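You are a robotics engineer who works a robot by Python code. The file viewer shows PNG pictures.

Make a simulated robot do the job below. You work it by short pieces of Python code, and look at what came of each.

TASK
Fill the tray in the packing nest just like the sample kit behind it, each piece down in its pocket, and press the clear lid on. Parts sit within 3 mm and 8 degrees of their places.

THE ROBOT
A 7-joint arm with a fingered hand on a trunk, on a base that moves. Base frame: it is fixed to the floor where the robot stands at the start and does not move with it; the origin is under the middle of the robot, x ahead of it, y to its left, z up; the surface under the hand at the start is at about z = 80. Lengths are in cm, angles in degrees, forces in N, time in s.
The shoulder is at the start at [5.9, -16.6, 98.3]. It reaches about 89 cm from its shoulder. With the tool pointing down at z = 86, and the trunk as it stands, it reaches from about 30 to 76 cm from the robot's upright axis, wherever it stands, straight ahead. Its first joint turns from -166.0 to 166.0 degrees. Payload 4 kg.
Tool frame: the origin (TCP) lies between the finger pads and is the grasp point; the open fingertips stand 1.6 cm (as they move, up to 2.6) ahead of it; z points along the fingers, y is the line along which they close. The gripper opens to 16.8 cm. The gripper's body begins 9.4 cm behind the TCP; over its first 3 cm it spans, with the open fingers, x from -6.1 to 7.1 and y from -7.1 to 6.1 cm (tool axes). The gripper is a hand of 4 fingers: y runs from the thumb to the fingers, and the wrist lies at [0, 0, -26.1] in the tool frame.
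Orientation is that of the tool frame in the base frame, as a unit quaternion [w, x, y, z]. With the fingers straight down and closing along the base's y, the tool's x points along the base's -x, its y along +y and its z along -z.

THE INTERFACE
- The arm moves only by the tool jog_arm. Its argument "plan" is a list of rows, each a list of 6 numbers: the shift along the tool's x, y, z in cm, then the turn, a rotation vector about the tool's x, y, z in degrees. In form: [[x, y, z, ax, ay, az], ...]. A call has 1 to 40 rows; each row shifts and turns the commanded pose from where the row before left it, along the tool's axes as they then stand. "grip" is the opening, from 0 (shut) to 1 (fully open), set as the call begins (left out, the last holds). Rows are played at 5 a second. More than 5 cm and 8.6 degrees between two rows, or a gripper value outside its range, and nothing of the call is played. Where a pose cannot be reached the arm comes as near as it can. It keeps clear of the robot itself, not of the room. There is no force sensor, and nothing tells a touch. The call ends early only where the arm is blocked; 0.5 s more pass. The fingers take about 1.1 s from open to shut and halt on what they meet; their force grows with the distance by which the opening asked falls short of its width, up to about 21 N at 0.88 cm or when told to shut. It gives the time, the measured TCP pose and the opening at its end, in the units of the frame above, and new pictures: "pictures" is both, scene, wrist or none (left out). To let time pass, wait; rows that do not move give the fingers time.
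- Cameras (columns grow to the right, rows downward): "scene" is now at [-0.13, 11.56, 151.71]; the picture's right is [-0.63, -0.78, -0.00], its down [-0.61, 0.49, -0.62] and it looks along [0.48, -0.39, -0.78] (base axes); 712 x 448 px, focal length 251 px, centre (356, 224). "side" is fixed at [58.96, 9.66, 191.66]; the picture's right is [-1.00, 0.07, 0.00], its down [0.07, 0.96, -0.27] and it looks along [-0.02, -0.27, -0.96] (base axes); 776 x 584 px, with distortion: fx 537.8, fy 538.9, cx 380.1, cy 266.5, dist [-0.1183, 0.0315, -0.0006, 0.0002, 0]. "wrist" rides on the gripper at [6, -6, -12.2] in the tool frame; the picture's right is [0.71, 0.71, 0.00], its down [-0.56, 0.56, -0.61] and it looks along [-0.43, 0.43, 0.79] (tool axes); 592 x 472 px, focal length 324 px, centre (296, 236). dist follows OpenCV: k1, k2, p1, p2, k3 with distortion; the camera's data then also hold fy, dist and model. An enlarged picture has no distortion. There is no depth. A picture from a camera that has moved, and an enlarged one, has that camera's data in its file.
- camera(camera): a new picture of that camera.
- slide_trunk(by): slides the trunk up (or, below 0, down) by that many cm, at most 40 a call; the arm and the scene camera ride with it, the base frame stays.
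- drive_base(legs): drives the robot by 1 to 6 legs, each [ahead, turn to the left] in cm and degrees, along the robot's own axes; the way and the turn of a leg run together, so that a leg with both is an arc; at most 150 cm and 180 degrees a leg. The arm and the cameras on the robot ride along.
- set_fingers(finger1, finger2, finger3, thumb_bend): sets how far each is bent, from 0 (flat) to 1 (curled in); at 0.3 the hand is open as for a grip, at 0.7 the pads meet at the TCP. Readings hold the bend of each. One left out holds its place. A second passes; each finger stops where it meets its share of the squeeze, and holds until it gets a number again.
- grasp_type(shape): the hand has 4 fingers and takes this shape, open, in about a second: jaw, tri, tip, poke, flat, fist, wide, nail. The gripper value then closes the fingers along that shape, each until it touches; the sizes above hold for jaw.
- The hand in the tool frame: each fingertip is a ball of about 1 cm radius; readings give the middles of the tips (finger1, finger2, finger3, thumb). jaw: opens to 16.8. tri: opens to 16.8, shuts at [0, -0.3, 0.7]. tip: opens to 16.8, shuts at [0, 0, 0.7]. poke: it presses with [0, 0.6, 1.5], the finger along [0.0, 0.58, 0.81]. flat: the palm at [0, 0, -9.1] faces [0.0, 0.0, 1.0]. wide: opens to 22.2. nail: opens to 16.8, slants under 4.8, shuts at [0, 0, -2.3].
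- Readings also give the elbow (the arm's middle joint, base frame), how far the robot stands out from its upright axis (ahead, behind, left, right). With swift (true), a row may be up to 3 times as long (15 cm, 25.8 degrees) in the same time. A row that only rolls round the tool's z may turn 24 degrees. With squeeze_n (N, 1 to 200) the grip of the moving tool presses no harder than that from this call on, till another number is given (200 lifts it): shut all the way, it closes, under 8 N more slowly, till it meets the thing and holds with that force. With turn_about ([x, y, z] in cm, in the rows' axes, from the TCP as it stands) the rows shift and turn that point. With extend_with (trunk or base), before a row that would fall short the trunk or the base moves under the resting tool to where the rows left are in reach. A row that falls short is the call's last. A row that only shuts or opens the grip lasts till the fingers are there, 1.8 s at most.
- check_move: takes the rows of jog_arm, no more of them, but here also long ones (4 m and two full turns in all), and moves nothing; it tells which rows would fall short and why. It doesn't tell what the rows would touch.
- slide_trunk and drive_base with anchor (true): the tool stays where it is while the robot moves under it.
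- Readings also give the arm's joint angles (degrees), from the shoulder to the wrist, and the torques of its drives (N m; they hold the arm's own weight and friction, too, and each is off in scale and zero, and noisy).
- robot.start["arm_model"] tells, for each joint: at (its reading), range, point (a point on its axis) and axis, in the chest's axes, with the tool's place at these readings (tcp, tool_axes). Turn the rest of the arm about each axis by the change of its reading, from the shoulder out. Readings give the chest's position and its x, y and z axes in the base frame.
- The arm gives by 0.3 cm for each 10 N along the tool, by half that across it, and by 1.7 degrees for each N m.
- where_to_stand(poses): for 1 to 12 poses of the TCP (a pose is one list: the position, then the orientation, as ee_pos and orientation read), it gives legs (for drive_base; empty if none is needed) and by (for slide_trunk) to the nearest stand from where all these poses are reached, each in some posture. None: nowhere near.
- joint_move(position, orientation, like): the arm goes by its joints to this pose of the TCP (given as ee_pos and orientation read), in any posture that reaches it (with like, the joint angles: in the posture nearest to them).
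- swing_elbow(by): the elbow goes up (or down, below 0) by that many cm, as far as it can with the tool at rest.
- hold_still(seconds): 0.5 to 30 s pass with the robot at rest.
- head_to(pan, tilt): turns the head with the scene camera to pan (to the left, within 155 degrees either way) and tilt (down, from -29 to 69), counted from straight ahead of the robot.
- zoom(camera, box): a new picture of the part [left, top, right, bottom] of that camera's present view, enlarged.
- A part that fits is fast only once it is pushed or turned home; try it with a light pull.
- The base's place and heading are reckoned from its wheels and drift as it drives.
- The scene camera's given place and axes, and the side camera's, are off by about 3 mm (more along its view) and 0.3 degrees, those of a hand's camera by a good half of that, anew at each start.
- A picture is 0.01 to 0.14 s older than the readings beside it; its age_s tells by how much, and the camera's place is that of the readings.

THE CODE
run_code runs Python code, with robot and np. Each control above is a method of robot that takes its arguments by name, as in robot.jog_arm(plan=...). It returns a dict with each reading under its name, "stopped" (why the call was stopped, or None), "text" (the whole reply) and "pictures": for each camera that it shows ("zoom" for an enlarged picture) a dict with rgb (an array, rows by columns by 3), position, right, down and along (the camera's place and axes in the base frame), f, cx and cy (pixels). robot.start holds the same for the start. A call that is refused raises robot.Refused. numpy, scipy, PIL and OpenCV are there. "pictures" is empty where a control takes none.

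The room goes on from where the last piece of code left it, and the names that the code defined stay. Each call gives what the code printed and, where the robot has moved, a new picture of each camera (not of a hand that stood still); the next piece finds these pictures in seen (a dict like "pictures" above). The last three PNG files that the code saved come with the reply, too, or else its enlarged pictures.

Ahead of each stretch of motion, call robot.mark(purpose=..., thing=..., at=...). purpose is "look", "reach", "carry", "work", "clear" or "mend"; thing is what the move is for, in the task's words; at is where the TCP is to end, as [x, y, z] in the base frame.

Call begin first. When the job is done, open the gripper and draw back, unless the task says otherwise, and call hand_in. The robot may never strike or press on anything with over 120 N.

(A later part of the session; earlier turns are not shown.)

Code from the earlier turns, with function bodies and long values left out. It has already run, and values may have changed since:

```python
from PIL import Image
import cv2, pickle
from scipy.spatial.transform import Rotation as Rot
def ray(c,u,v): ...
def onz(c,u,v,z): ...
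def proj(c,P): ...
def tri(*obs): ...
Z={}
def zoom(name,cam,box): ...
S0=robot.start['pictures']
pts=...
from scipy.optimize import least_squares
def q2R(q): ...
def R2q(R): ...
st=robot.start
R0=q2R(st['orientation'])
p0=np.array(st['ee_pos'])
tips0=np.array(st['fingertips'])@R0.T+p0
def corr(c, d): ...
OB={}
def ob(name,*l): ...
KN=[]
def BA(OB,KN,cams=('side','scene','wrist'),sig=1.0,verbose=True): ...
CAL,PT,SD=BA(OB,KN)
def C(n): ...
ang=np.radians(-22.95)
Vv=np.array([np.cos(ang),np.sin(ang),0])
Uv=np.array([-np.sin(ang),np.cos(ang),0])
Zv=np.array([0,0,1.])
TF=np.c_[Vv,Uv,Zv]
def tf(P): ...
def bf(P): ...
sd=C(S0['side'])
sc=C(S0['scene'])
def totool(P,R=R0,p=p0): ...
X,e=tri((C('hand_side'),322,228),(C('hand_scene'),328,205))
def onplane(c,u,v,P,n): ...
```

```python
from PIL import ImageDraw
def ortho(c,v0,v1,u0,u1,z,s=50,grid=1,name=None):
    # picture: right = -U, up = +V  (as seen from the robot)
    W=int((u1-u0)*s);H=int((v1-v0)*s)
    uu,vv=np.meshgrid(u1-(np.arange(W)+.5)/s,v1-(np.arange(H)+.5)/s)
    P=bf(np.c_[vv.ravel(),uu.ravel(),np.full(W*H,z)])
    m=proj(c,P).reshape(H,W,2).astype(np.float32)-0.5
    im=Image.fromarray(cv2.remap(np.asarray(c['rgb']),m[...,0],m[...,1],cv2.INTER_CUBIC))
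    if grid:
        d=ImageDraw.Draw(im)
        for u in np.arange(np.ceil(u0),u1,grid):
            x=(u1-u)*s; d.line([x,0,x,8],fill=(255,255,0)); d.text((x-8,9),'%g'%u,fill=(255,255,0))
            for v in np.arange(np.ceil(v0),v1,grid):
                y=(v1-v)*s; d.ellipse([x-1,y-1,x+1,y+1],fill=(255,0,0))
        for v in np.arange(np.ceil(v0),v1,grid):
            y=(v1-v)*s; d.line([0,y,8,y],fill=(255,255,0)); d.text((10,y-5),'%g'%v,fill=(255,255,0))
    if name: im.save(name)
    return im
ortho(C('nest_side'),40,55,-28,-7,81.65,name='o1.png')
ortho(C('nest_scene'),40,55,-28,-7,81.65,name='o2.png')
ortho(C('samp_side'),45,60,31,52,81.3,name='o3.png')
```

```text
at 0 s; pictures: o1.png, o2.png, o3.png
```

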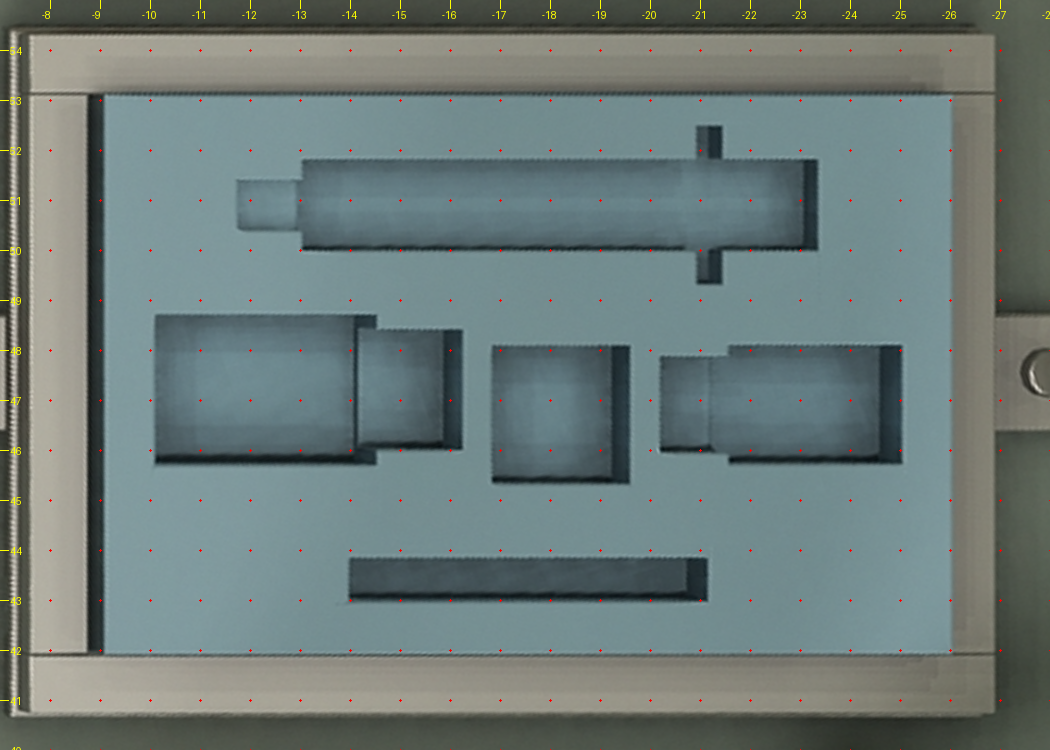

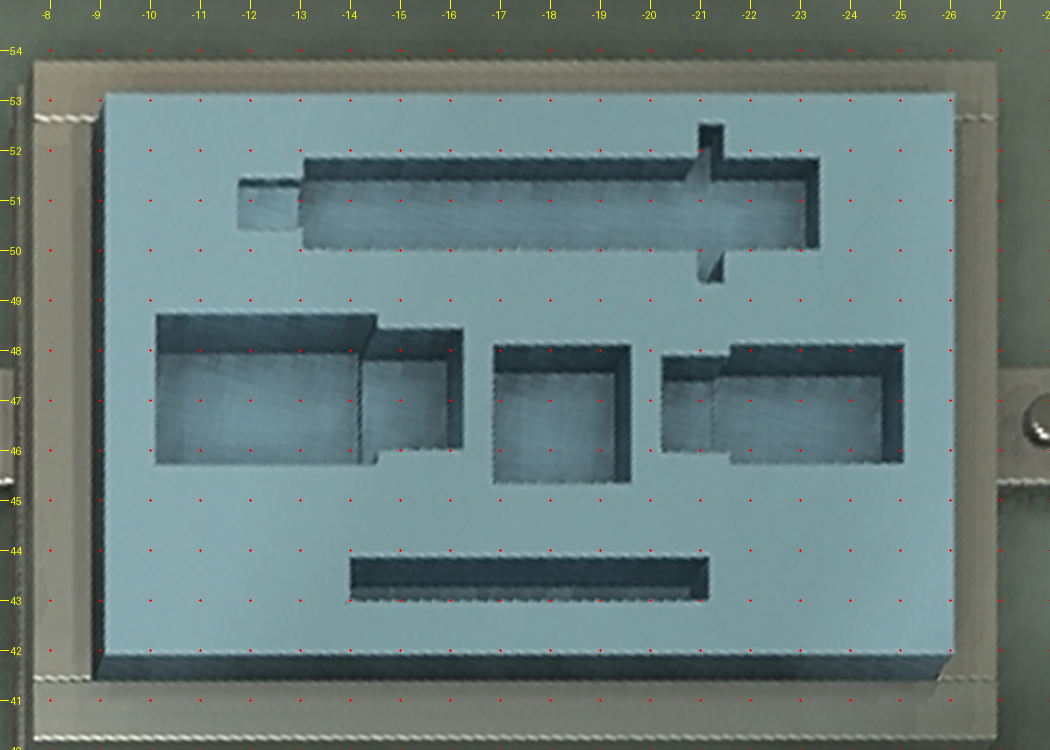

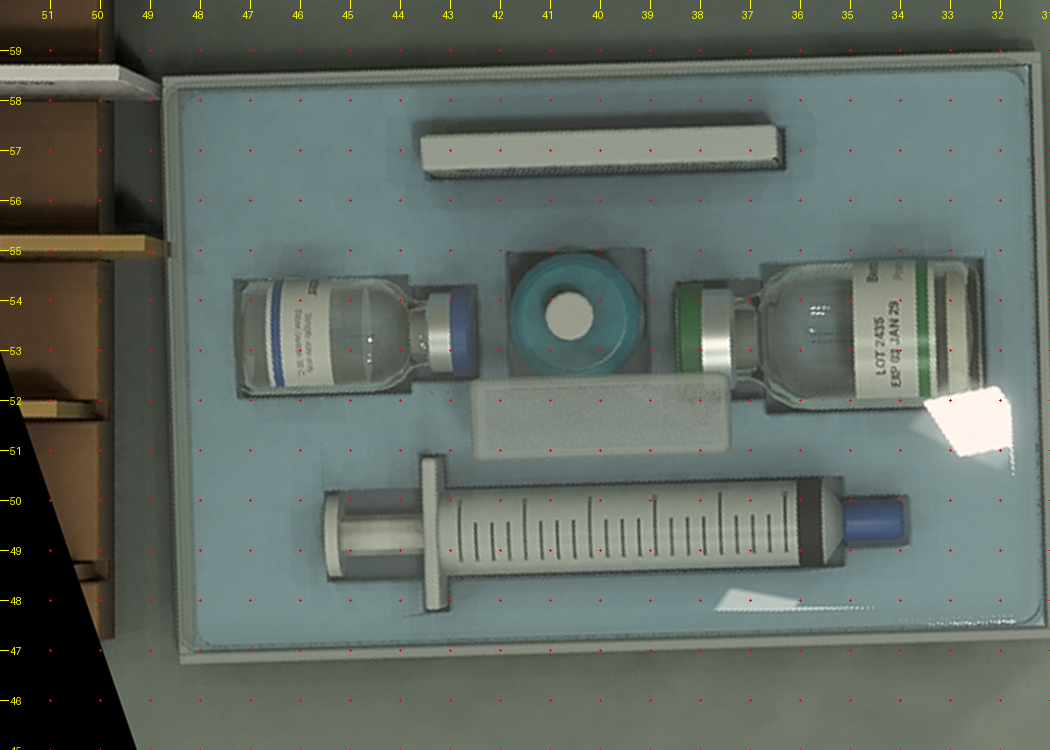

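```python
def t2(*o):
    X,e=tri(*[(C(n),u,v) for n,u,v in o]); return tf(X),e
print('lid corners')
print(t2(('lid_side',312,50),('lid_scene',496,193)))
print(t2(('lid_side',578,130),('lid_scene',516,325)))
print(t2(('lid_side',440,552),('lid_scene',194,396)))
print(t2(('lid_side',161,465),('lid_scene',196,256)))
print('handle')
print(t2(('lid_side',385,235),('lid_scene',376,242)))
print(t2(('lid_side',345,357),('lid_scene',283,261)))
print('sample')
print(t2(('samp_side',302,34),('samp_scene',524,90)))
print(t2(('samp_side',564,118),('samp_scene',540,270)))
print(t2(('samp_side',440,545),('samp_scene',146,366)))
print(t2(('samp_side',396,232),('samp_scene',369,173)))
print(t2(('samp_side',360,355),('samp_scene',257,199)))
print('adapter top',t2(('samp_side',345,296),('samp_scene',316,190)))
print('leaf top',t2(('samp_side',301,168),('samp_scene',407,120)))
def big(n,box,s=3,name=None,gain=1.0):
    c=Z[n] if isinstance(n,str) else n
    im=np.asarray(c['rgb'])[box[1]:box[3],box[0]:box[2]].astype(float)
    if gain!=1: im=(im-im.mean())*gain+128
    im=Image.fromarray(np.clip(im,0,255).astype(np.uint8)).resize(((box[2]-box[0])*s,(box[3]-box[1])*s),Image.BICUBIC)
    d=ImageDraw.Draw(im); st=20 if s>=3 else 50
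    for x in range((box[0]//st+1)*st,box[2],st): d.line([(x-box[0])*s,0,(x-box[0])*s,6],fill=(255,255,0)); d.text(((x-box[0])*s-8,7),str(x),fill=(255,255,0))
    for y in range((box[1]//st+1)*st,box[3],st): d.line([0,(y-box[1])*s,6,(y-box[1])*s],fill=(255,255,0)); d.text((8,(y-box[1])*s-5),str(y),fill=(255,255,0))
    if name: im.save(name)
    return im
big('lid_scene',[160,150,540,420],3,'o1.png',3)
big('lid_side',[140,30,600,570],2,'o2.png',3)
big('samp_scene',[110,60,560,400],3,'o3.png',1.6)
```

```text
lid corners
(array([79.95, 27.23, 80.64]), [0.06, 0.06])
(array([68.14, 26.67, 80.76]), [0.1, 0.1])
(array([67.31, 44.04, 81.03]), [0.05, 0.05])
(array([79.24, 44.7 , 80.67]), [0.0, 0.0])
handle
(array([73.41, 33.22, 84.2 ]), [0.08, 0.08])
(array([73.05, 38.16, 84.41]), [0.01, 0.01])
sample
(array([59.03, 31.16, 81.38]), [0.05, 0.05])
(array([47.33, 30.74, 81.52]), [0.12, 0.12])
(array([46.81, 48.24, 81.69]), [0.04, 0.04])
(array([52.46, 37.27, 85.14]), [0.05, 0.05])
(array([52.24, 42.19, 85.26]), [0.0, 0.0])
adapter top (array([53.63, 40.4 , 83.37]), [0.03, 0.03])
leaf top (array([57.06, 36.3 , 83.15]), [0.02, 0.02])
at 0 s; pictures: o1.png, o2.png, o3.png
```

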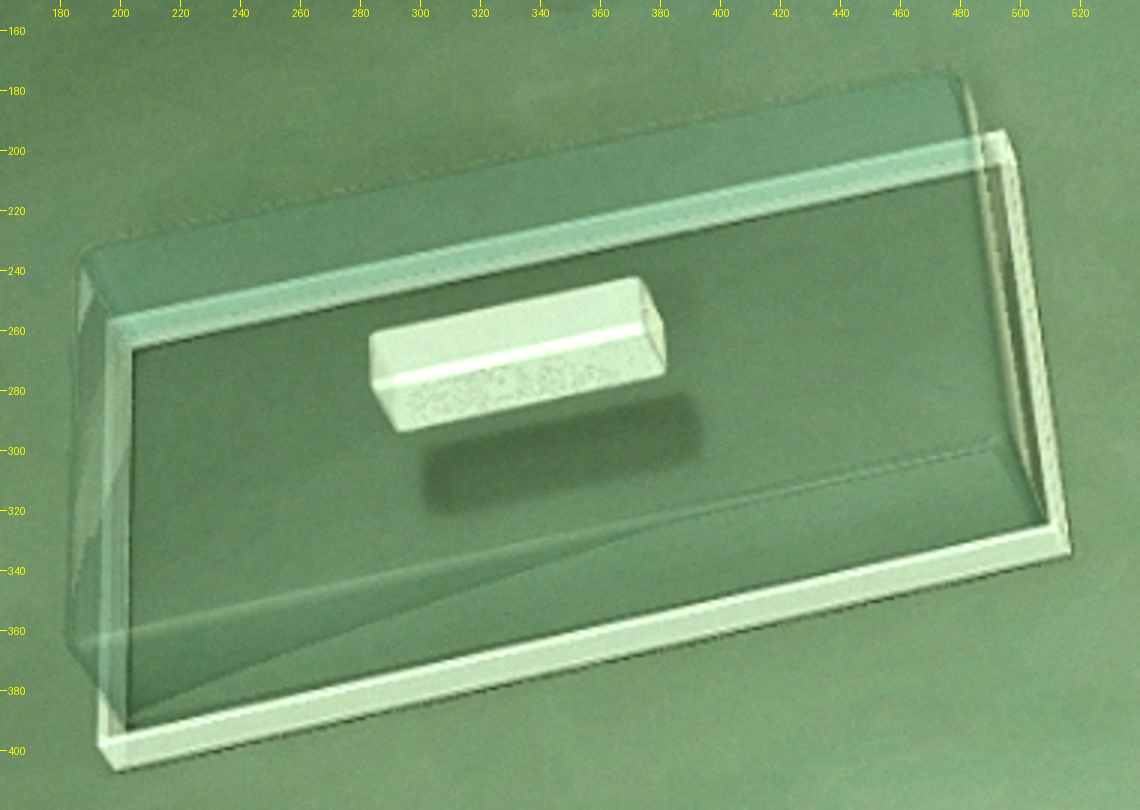

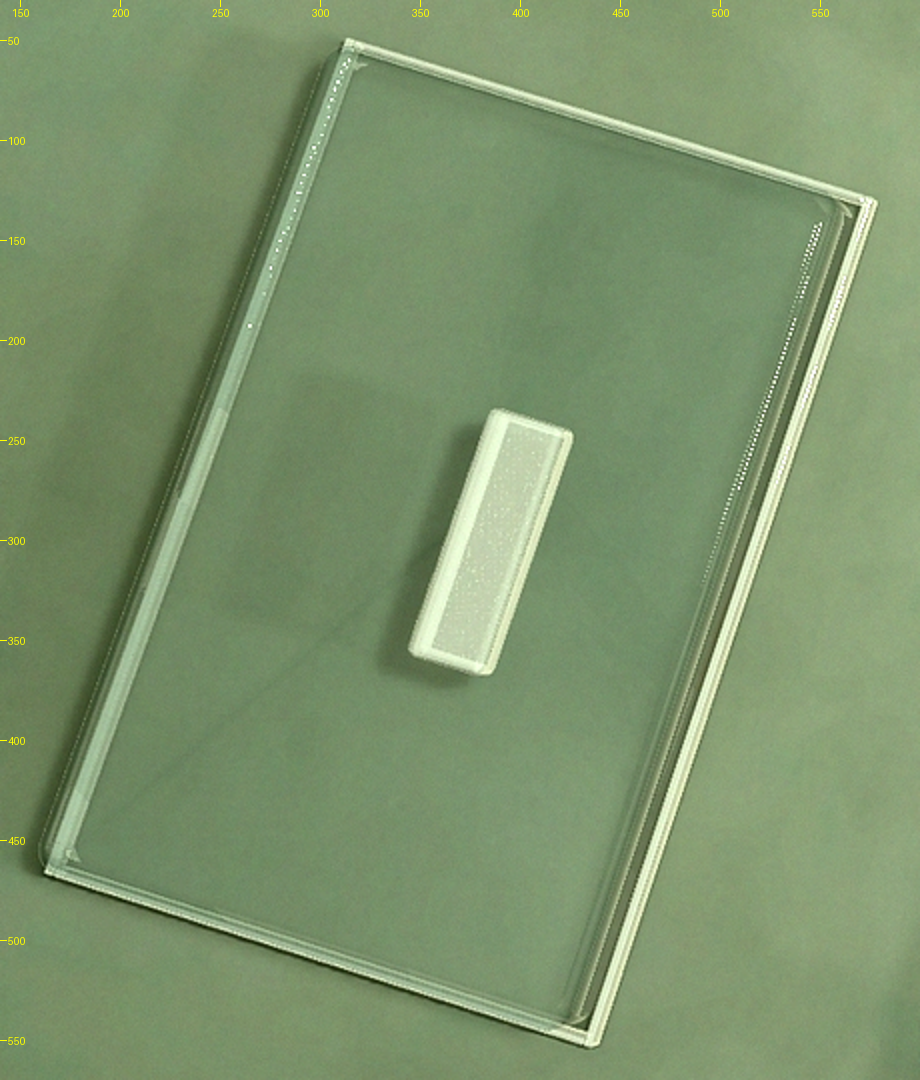

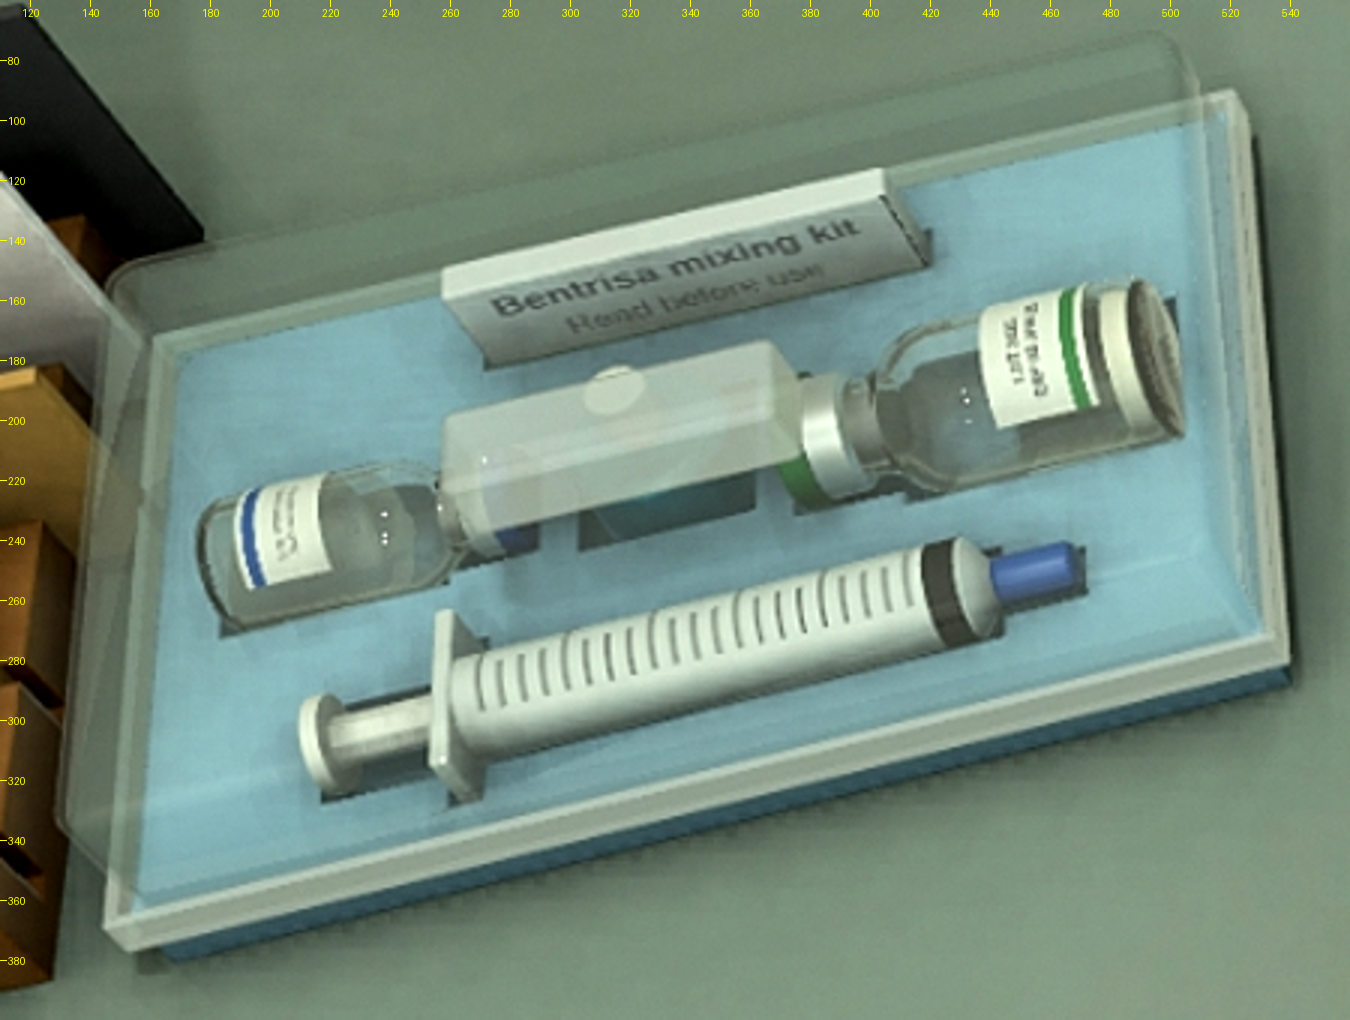

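```python
robot.mark(purpose='reach',thing='green vial',at=[24.83,-40.67,110.57])
r=robot.grasp_type(shape='poke')
print(r['text'])
z=zoom('f_side','side',[490,40,630,170])
z=zoom('f_scene','scene',[410,90,500,190])
```

```text
clock: 1.6
ee_pos: [24.83, -40.67, 110.58]
orientation: [0.001, 0.0, 1.0, 0.0]
finger_gap: 0.0
shape: poke
bend: [0.73, 0.73, 0.73, 0.7]
fingertips: [[1.96, 0.0, -2.38], [0.07, 1.83, -2.36], [-2.0, -0.01, -2.54], [-0.04, 0.2, 0.65]]
joint angles: [90.2, -38.3, -3.4, 92.6, -0.7, 90.8, -141.3]
joint torques: [-0.13, -0.76, -6.51, -7.7, 0.02, -0.1, 0.06]
elbow: [7.23, -18.14, 132.86]
trunk travel left (down, up): [-54.7, 4.3]
robot x, y, heading: [0.18, -0.31, 0.1]
stands out: [33.9, 25.5, 26.7, 49.1]
chest position: [0.11, 0.07, 106.21]
chest axes: [[1.0, 0.0, 0.0], [0.0, 1.0, 0.0001], [0.0, -0.0001, 1.0]]
head pan, tilt: [-38.8, 51.7]
at 2 s; pictures: scene, wrist, side, 032_zoom.png, 033_zoom.png
```

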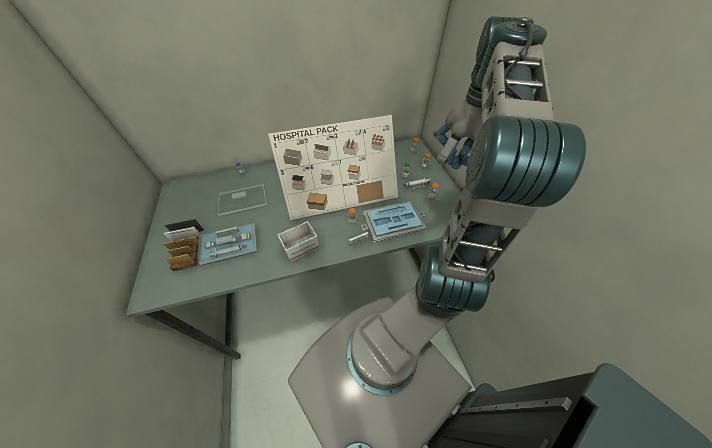

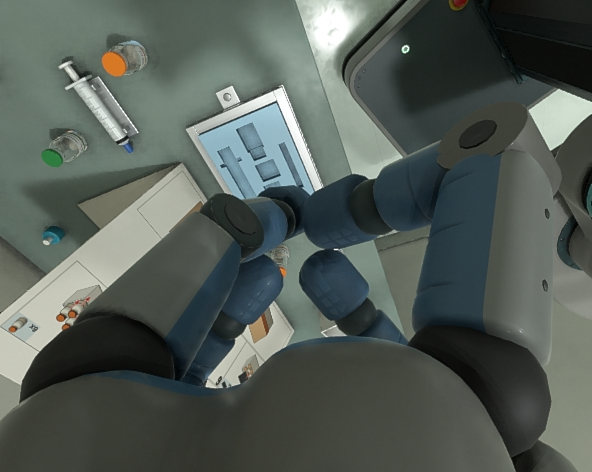

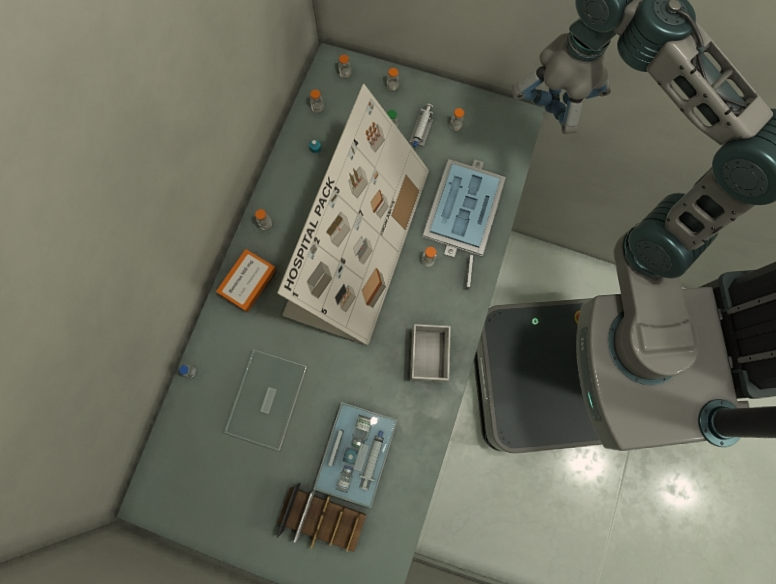

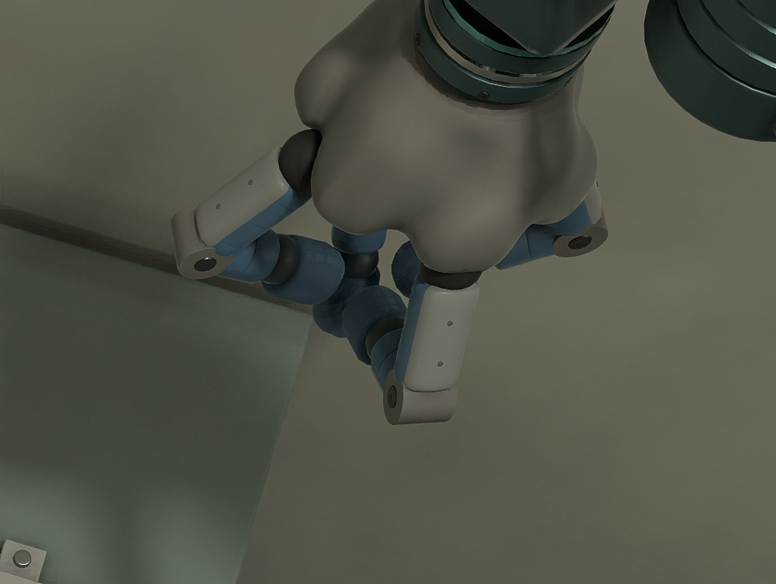

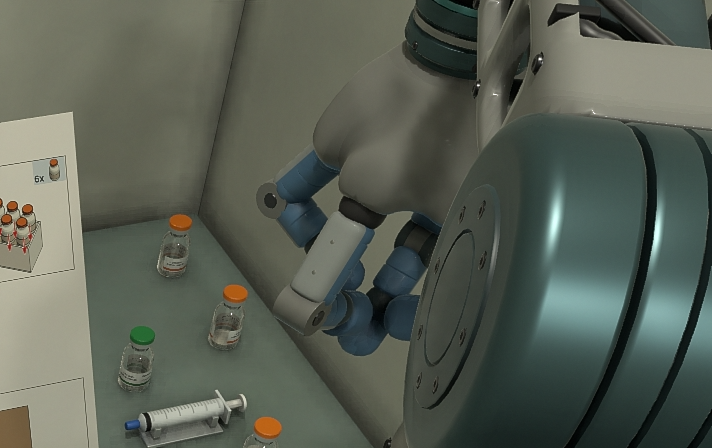

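```python
_zoom=zoom
def zoom(name,cam,box):
    z=robot.zoom(camera=cam,box=box)['pictures']['zoom']; z['cam']=cam; Z[name]=z; return z
z=zoom('syr_wrist','wrist',[25,30,185,180])
z=zoom('ad_wrist','wrist',[10,185,120,275])
z=zoom('syr_scene','scene',[385,150,455,205])
```

```text
at 2 s; pictures: 035_zoom.png, 036_zoom.png, 037_zoom.png
```

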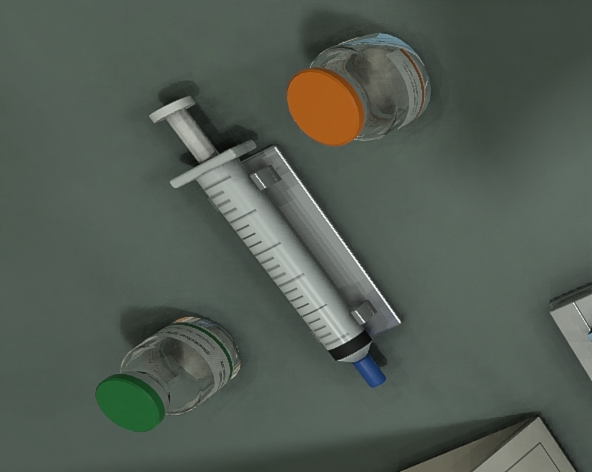

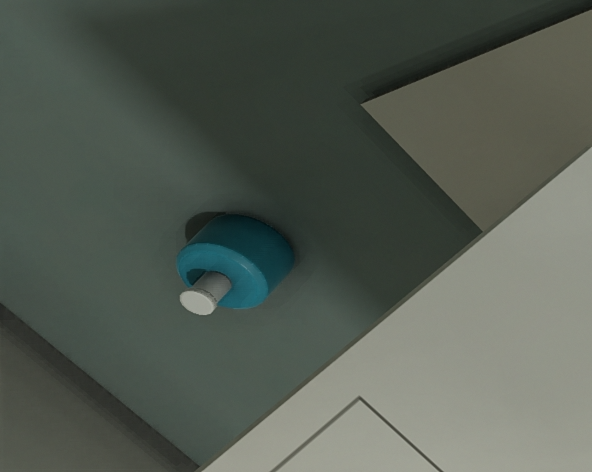

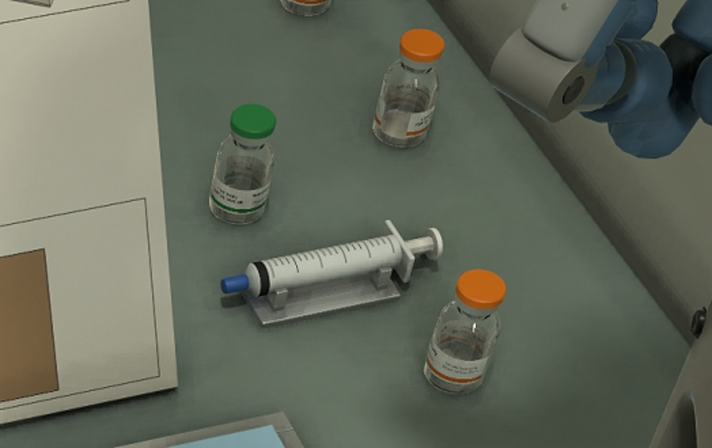

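```python
ob('green',('syr_wrist',129,404)); ob('or1',('syr_wrist',322,106))
ob('ad',('far_side',234,461),('ad_wrist',197,303))
ob('sy_tip',('right_side',442,432),('syr_scene',223,286),('syr_wrist',378,382))
ob('sy_end',('right_side',530,187),('syr_scene',437,242),('syr_wrist',171,107))
ob('st1',('right_side',497,429),('syr_scene',264,324),('syr_wrist',401,323))
ob('st2',('right_side',551,270),('syr_scene',400,295),('syr_wrist',276,147))
ob('cap3',('hand_side',240,306),('hand_scene',277,236))
ob('D2',('nest_side',182,412),('nest_scene',218,186)); OB.pop('D',None)
CAL,PT,SD=BA(OB,KN,verbose=False)
for k,v in PT.items(): print(k,tf(v),SD[k])
def drawcyl(c,im,P0,P1,r,col=(255,0,0),s=1,off=(0,0)):
    d=ImageDraw.Draw(im); P0=np.array(P0,float);P1=np.array(P1,float); a=(P1-P0)/np.linalg.norm(P1-P0)
    e1=np.cross(a,[0.3,0.5,0.8]);e1/=np.linalg.norm(e1);e2=np.cross(a,e1);t=np.linspace(0,2*np.pi,48)
    for P in (P0,P1):
        q=(proj(c,P+r*(np.outer(np.cos(t),e1)+np.outer(np.sin(t),e2)))-off)*s
        d.line([tuple(x) for x in q],fill=col)
def over(n,box,s,cyls,name=None):
    c=C(n); im=big(c,box,s)
    for P0,P1,r in cyls: drawcyl(c,im,P0,P1,r,s=s,off=box[:2])
    if name: im.save(name)
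    return im
def cat(ims,name):
    W=sum(i.width for i in ims);H=max(i.height for i in ims);o=Image.new('RGB',(W,H));x=0
    for i in ims:o.paste(i,(x,0));x+=i.width
    o.save(name)
a=PT['ad']; g=PT['green']; b=PT['blue']
def at(P,z): return np.array([P[0],P[1],z])
cy=[(at(a,80),at(a,81.6),1.28),(at(a,81.6),a,0.47)]
cat([over('ad_wrist',[160,190,320,330],4,cy),over('far_side',[180,420,290,530],5,cy)],'o1.png')
cy=[(at(g,80),at(g,83.9),1.4),(at(g,g[2]-1),g,1.1)]
cat([over('syr_wrist',[80,300,260,450],4,cy),over('syr_scene',[190,90,300,240],4,cy)],'o2.png')
cy=[(at(b,80),at(b,83.0),1.07),(at(b,b[2]-.9),b,.87)]
cat([over('blue_side',[220,230,370,350],5,cy),over('lid_scene',[300,40,390,140],6,cy)],'o3.png')
```

```text
side [ 0.19 -0.02  0.03 -0.05  0.01  0.08] [0.16 0.16 0.14 0.25 0.24 0.46]
scene [-0.08 -0.56  0.05 -0.02  0.14  0.33] [0.16 0.17 0.14 0.22 0.24 0.34]
wrist [ 0.02  0.01  0.07 -0.01  0.02 -0.24] [0.15 0.14 0.14 0.16 0.16 0.29]
A [ 53.09 -26.04  81.59] [0.24 0.23 0.37]
B [ 41.99 -26.01  81.41] [0.22 0.22 0.36]
C [42.   -9.04 81.61] [0.23 0.23 0.35]
bolt1 [ 47.61 -28.63  80.32] [0.23 0.23 0.38]
bolt2 [47.58 -6.4  80.43] [0.24 0.23 0.35]
orange [51.55 -3.08 85.77] [0.24 0.23 0.33]
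green [ 69.42 -31.28  85.69] [0.28 0.26 0.36]
or1 [ 55.28 -36.72  85.61] [0.24 0.25 0.37]
or2 [ 72.71 -42.04  85.75] [0.29 0.31 0.41]
or3 [ 84.81 -41.82  85.84] [0.33 0.34 0.42]
blue [90.75 35.98 84.67] [0.45 0.34 0.39]
bx1 [50.1  12.53 86.74] [0.25 0.26 0.31]
bx2 [43.29 10.68 86.97] [0.23 0.26 0.31]
bx3 [40.48 20.7  86.78] [0.24 0.29 0.3 ]
bx4 [47.33 22.62 86.69] [0.26 0.29 0.3 ]
bd_tr [ 72.71 -23.35 106.22] [0.27 0.26 0.32]
bd_tl [ 72.66  18.52 106.54] [0.32 0.26 0.29]
bd_bl [57.79 18.56 80.67] [0.31 0.3  0.39]
bd_br [ 57.77 -23.32  80.42] [0.25 0.24 0.38]
br1 [ 61.66 -17.33  87.31] [0.26 0.23 0.34]
br2 [ 58.3  -17.31  81.3 ] [0.26 0.23 0.36]
br3 [58.31 -7.45 81.36] [0.26 0.24 0.36]
lf1 [43.11 -6.29 82.61] [0.23 0.23 0.34]
lf2 [41.8   0.56 82.55] [0.23 0.24 0.34]
ad [ 84.43 -20.48  82.73] [0.35 0.27 0.39]
sy_tip [ 62.66 -27.51  81.4 ] [0.26 0.25 0.38]
sy_end [ 62.59 -38.89  81.53] [0.26 0.27 0.4 ]
st1 [ 60.79 -29.04  80.16] [0.26 0.25 0.39]
st2 [ 60.84 -36.43  80.15] [0.26 0.26 0.4 ]
cap3 [ 45.5  -23.99 115.33] [0.19 0.21 0.28]
D2 [53.18 -8.99 81.69] [0.25 0.24 0.36]
at 2 s; pictures: o1.png, o2.png, o3.png
```

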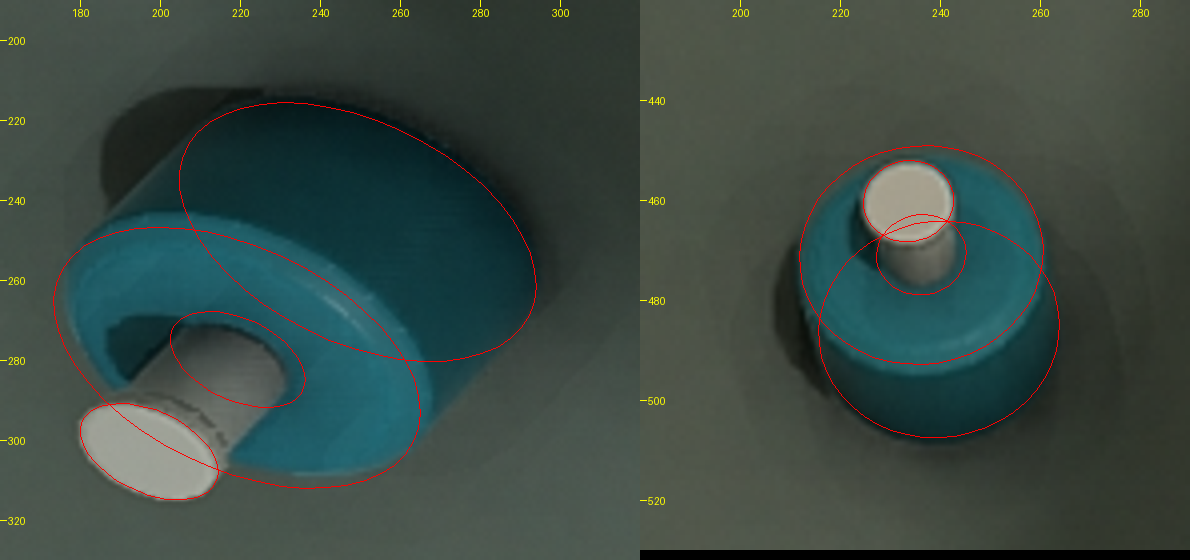

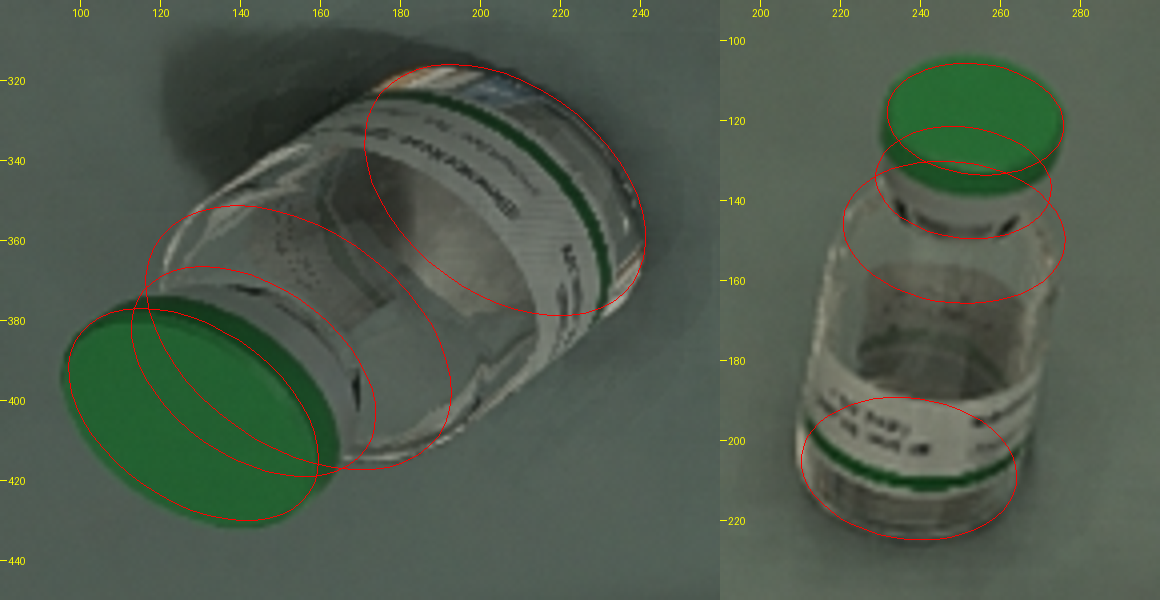

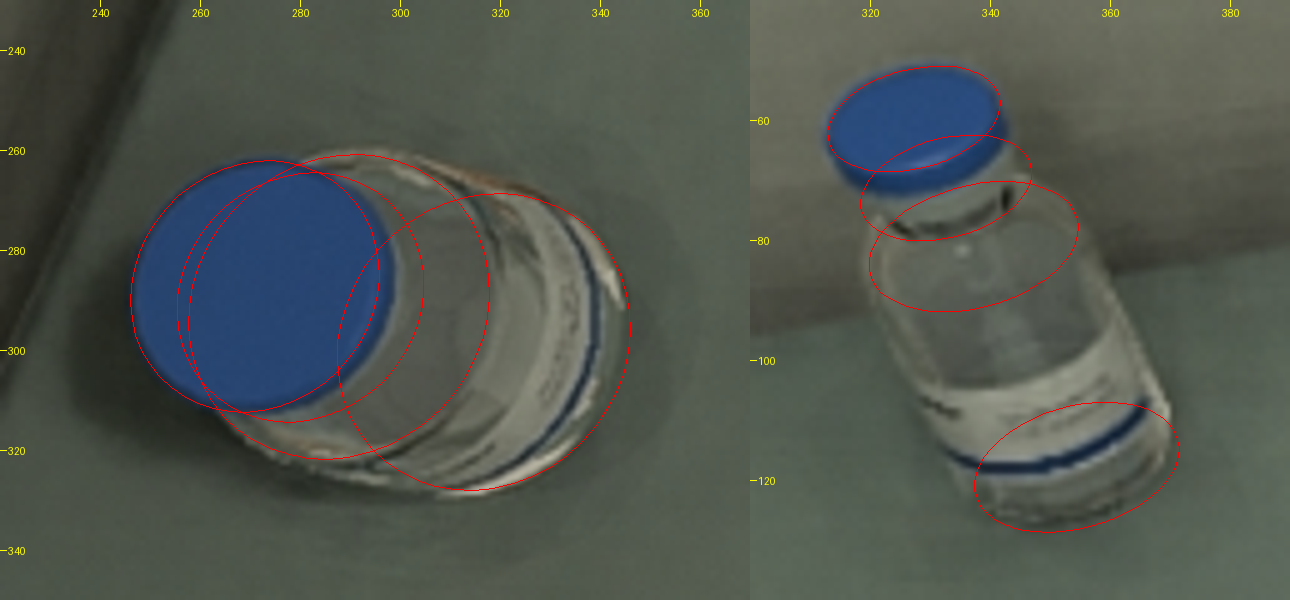

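```python
sd=C(S0['side']); sc=C(S0['scene'])
def vline(*o):
    A=[];b=[]
    for c,u,v in o:
        p,d=ray(c,u,v); n=np.array([-d[1],d[0]]);n/=np.linalg.norm(n);A.append(n);b.append(n@p[:2])
    x=np.linalg.lstsq(np.array(A),np.array(b),rcond=None)[0]; return tf([x[0],x[1],0])
print('corner R',vline((C('far_side'),251,14),(C('hand_scene'),250,140),(C('f_scene') if False else C('hand_scene'),281,2)))
print('right wall floor',tf(onz(C('robot_side'),128,8,0)),tf(onz(C('robot_side'),355,78,0)))
print('left wall floor',tf(onz(sd,415,557,0)),tf(onz(sd,510,582,0)))
print('corner L',vline((sd,60,545),(sd,5,563),(sc,100,100),(sc,50,22)))
z=zoom('t1_side','side',[60,440,220,584])
z=zoom('t2_scene','scene',[120,240,480,448])
z=zoom('t3_wrist','wrist',[330,0,592,260])
for (u,v) in [(143,305),(355,131),(260,176),(200,228)]:
    print('chest top scene',[onz(C('robot_scene'),u,v,zz) for zz in (86,90)])
for (u,v) in [(312,150),(372,493),(275,250),(340,485),(281,175)]:
    print('chest top side',[onz(C('robot_side'),u,v,zz) for zz in (86,90)])
```

```text
corner R [ 95.16 -49.88   0.  ]
Traceback (most recent call last):
  File "code17", line 9, in <module>
    print('right wall floor',tf(onz(C('robot_side'),128,8,0)),tf(onz(C('robot_side'),355,78,0)))
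                                    ~^^^^^^^^^^^^^^
  File "code10", line 4, in C
    return corr(c,CAL[c['cam']])
                      ~^^^^^^^
KeyError: 'cam'
at 2 s; pictures: none, as the robot has not moved
```

```python
for n in Z: Z[n]['cam']=n.split('_')[-1]
print('right wall floor',tf(onz(C('robot_side'),128,8,0)),tf(onz(C('robot_side'),355,78,0)))
print('left wall floor',tf(onz(sd,415,557,0)),tf(onz(sd,510,582,0)))
print('corner L',vline((sd,60,545),(sd,5,563),(sc,100,100),(sc,50,22)))
z=zoom('t1_side','side',[60,440,220,584])
z=zoom('t2_scene','scene',[120,240,480,448])
z=zoom('t3_wrist','wrist',[330,0,592,260])
for (u,v) in [(143,305),(355,131),(260,176),(200,228)]:
    print('chest top scene',[onz(C('robot_scene'),u,v,zz) for zz in (82,86,90)])
for (u,v) in [(312,150),(372,493),(275,250),(340,485),(281,175)]:
    print('chest top side',[onz(C('robot_side'),u,v,zz) for zz in (82,86,90)])
```

```text
right wall floor [ 24.91 -49.32   0.  ] [-15.17 -49.6    0.  ]
left wall floor [25.16 70.79  0.  ] [-7.27 68.62  0.  ]
corner L [82.47 59.46  0.  ]
chest top scene [array([16.39, 19.69, 82.  ]), array([15.44, 19.22, 86.  ]), array([14.5 , 18.75, 90.  ])]
chest top scene [array([ 16.32, -13.03,  82.  ]), array([ 15.37, -11.62,  86.  ]), array([ 14.43, -10.2 ,  90.  ])]
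chest top scene [array([19.6 ,  0.74, 82.  ]), array([18.46,  1.36, 86.  ]), array([17.33,  1.99, 90.  ])]
chest top scene [array([19.18, 10.25, 82.  ]), array([18.07, 10.32, 86.  ]), array([16.96, 10.39, 90.  ])]
chest top side [array([ 11.72, -11.76,  82.  ]), array([ 13.45, -10.98,  86.  ]), array([ 15.17, -10.2 ,  90.  ])]
chest top side [array([12.1, 19.5, 82. ]), array([13.81, 19.14, 86.  ]), array([15.52, 18.78, 90.  ])]
chest top side [array([16.95, -2.49, 82.  ]), array([18.48, -2.05, 86.  ]), array([20.02, -1.6 , 90.  ])]
chest top side [array([14.81, 18.63, 82.  ]), array([16.42, 18.3 , 86.  ]), array([18.03, 17.97, 90.  ])]
chest top side [array([15.13, -9.55, 82.  ]), array([16.73, -8.85, 86.  ]), array([18.33, -8.15, 90.  ])]
at 2 s; pictures: 038_zoom.png, 039_zoom.png, 040_zoom.png
```

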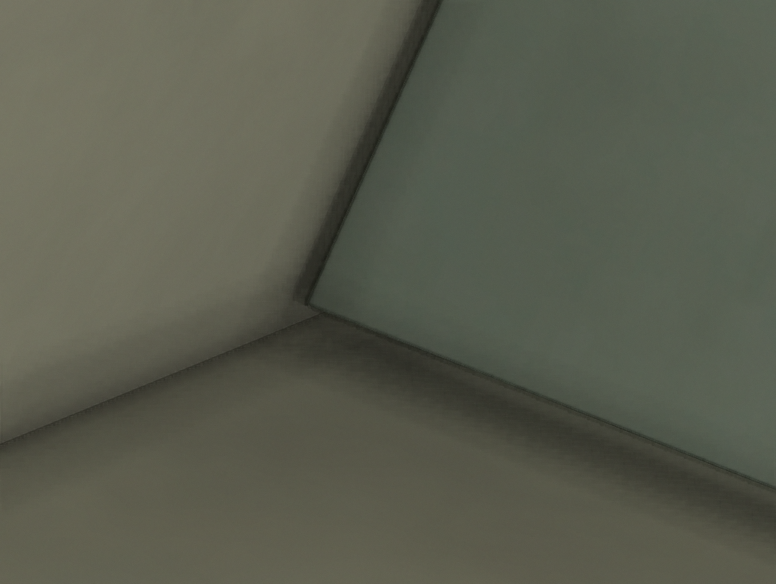

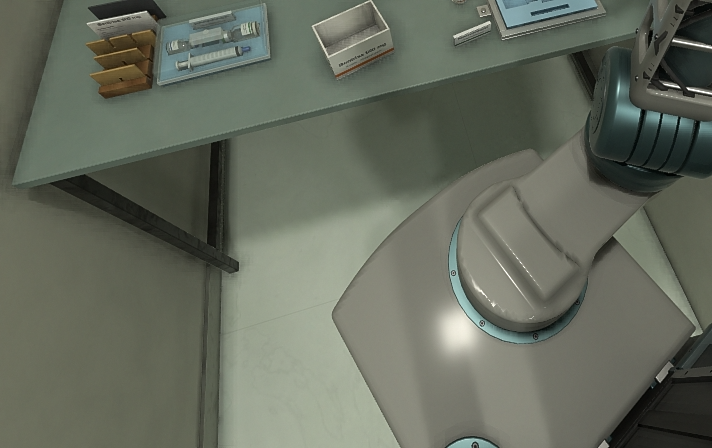

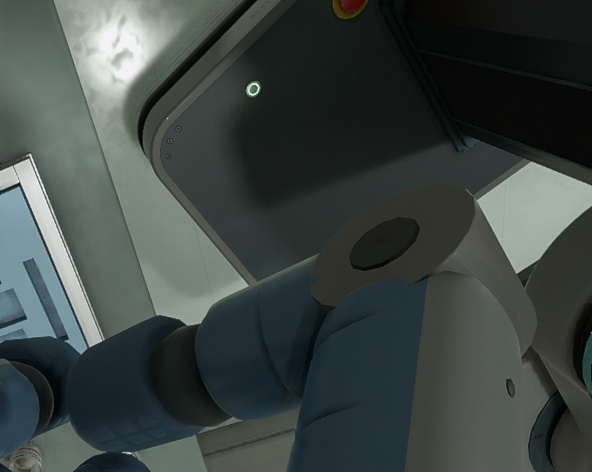

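```python
AM=robot.start['arm_model']
Q0=np.array(AM['at']);RG=np.array(AM['range']);JP=np.array(AM['point']);JA=np.array(AM['axis']);JA/=np.linalg.norm(JA,axis=1)[:,None]
TCP0=np.array(AM['tcp']);TA0=np.array(AM['tool_axes']).T
def rodr(a,t):
    K=np.array([[0,-a[2],a[1]],[a[2],0,-a[0]],[-a[1],a[0],0]]);return np.eye(3)+np.sin(t)*K+(1-np.cos(t))*K@K
def fk(q,ch):
    # ch=(pos,R)
    R=ch[1].copy();t=np.array(ch[0],float);fr=[];P=[];A=[]
    for i in range(7):
        P.append(R@JP[i]+t);A.append(R@JA[i])
        Ri=rodr(JA[i],np.radians(q[i]-Q0[i]))
        t=t+R@(JP[i]-Ri@JP[i]);R=R@Ri;fr.append((R,t))
    return R@TCP0+t,R@TA0,fr,np.array(P),np.array(A)
def ik(p,Rt,q,ch,it=80,margin=3,qref=None):
    q=np.array(q,float)
    for k in range(it):
        x,R,fr,P,A=fk(q,ch)
        e=np.r_[p-x,Rot.from_matrix(Rt@R.T).as_rotvec()*20]
        if np.abs(e).max()<0.02 and k>0: return q,True
        J=np.r_[np.cross(A,x-P).T,A.T*20]
        lo=RG[:,0]+margin;hi=RG[:,1]-margin
        for _ in range(3):
            dq=np.degrees(J.T@np.linalg.solve(J@J.T+0.5*np.eye(6),e))
            bad=((q<=lo+1e-6)&(dq<0))|((q>=hi-1e-6)&(dq>0))
            if not bad.any():break
            J[:,bad]=0
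        m=np.abs(dq).max()
        if m>20:dq*=20/m
        q=np.clip(q+dq,lo,hi)
    return q,False
def seg(a,b,r,n): return [np.r_[np.array(a)+(np.array(b)-np.array(a))*s,r] for s in np.linspace(0,1,n)]
ax3=JA[2];ax6=JA[5]
LS={2:np.array(seg(JP[2],JP[3],6.0,6)+seg(JP[2]-3*ax3,JP[2]+3*ax3,7,2)),
    3:np.array(seg(JP[3]-3*ax3,JP[3]+3*ax3,6.8,3)+seg(JP[3]+[1.5,-2,3.9],JP[4]-[3,-4,0],5.2,5)+seg(JP[4]-[0,0,2.5],JP[4]+[0,0,2.5],5.2,3)),
    4:np.array(seg(JP[4],JP[5],4.5,3)+seg(JP[5]-2*ax6,JP[5]+2*ax6,4.7,3)),
    5:np.array(seg(JP[5],JP[5]-[0,0,10],4.0,4))}
def finger(dirv,kn,tip):
    d=np.array(dirv,float);f=lambda rz:np.r_[d*rz[0],rz[1]]
    return seg(f((4.5,-10.1)),f(kn),1.2,7)+seg(f(kn),f(tip),1.1,7)+seg(f((4.3,-11)),f((3.5,-13)),2.0,2)
def knee(r,z):
    b=np.array([4.5,-10.1]);t=np.array([r,z]);d=np.linalg.norm(t-b);L1,L2=6.07,5.82
    d=min(d,L1+L2-1e-3);a=(L1**2-L2**2+d*d)/(2*d);h=np.sqrt(max(L1**2-a*a,0));e=(t-b)/np.linalg.norm(t-b)
    return tuple(b+a*e+h*np.array([e[1],-e[0]]))
def handS(tips):
    s=[]
    for d,t in zip([(1,0),(0,1),(-1,0),(0,-1)],tips): s+=finger(d,knee(*t),t)
    s+=[np.r_[0,0,-13.5,4.5],np.r_[5,-5,-12.5,2.2]]
    return np.array(s)
TUCK=(2.0,-2.45)
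def spheres(q,ch,hs):
    x,R,fr,P,A=fk(q,ch);o=[]
    for i,s in LS.items(): o.append(np.c_[s[:,:3]@fr[i][0].T+fr[i][1],s[:,3]])
    return np.vstack(o),np.c_[hs[:,:3]@R.T+x,hs[:,3]]
ch0=(np.array(st['chest position']),np.array(st['chest axes']).T)
arm,hand=spheres(Q0,ch0,handS([TUCK,TUCK,TUCK,(-.2,.65)]))
ims=[]
for c in (C(dict(seen['side'],cam='side')),C(dict(seen['scene'],cam='scene'))):
    im=Image.fromarray(np.asarray(c['rgb'])).resize((c['rgb'].shape[1]*2,c['rgb'].shape[0]*2));d=ImageDraw.Draw(im)
    for s in np.vstack([arm,hand[-2:]]):
        u,v=proj(c,s[:3])[0]*2;rr=2*c['f']*s[3]/((s[:3]-c['position'])@c['along']);d.ellipse([u-rr,v-rr,u+rr,v+rr],outline=(255,0,0))
    ims.append(im.crop((im.width//2,0,im.width,800)))
cat(ims,'o1.png')
print(tf(onz(C('ad_wrist'),362,103,80)),tf(onplane(C('ad_wrist'),482,233,bf([0,-23.3,0]),Uv)))
print(knee(2,-2.45),knee(9.3,.7),knee(2.5,1.2))
```

```text
[ 77.06 -23.33  80.  ] [ 65.11 -23.3   92.44]
(np.float64(7.350207300532012), np.float64(-4.7407819279307155)) (np.float64(7.5452873290481355), np.float64(-4.849178627725097)) (np.float64(5.0090576424153905), np.float64(-4.05138360311232))
at 2 s; pictures: o1.png
```

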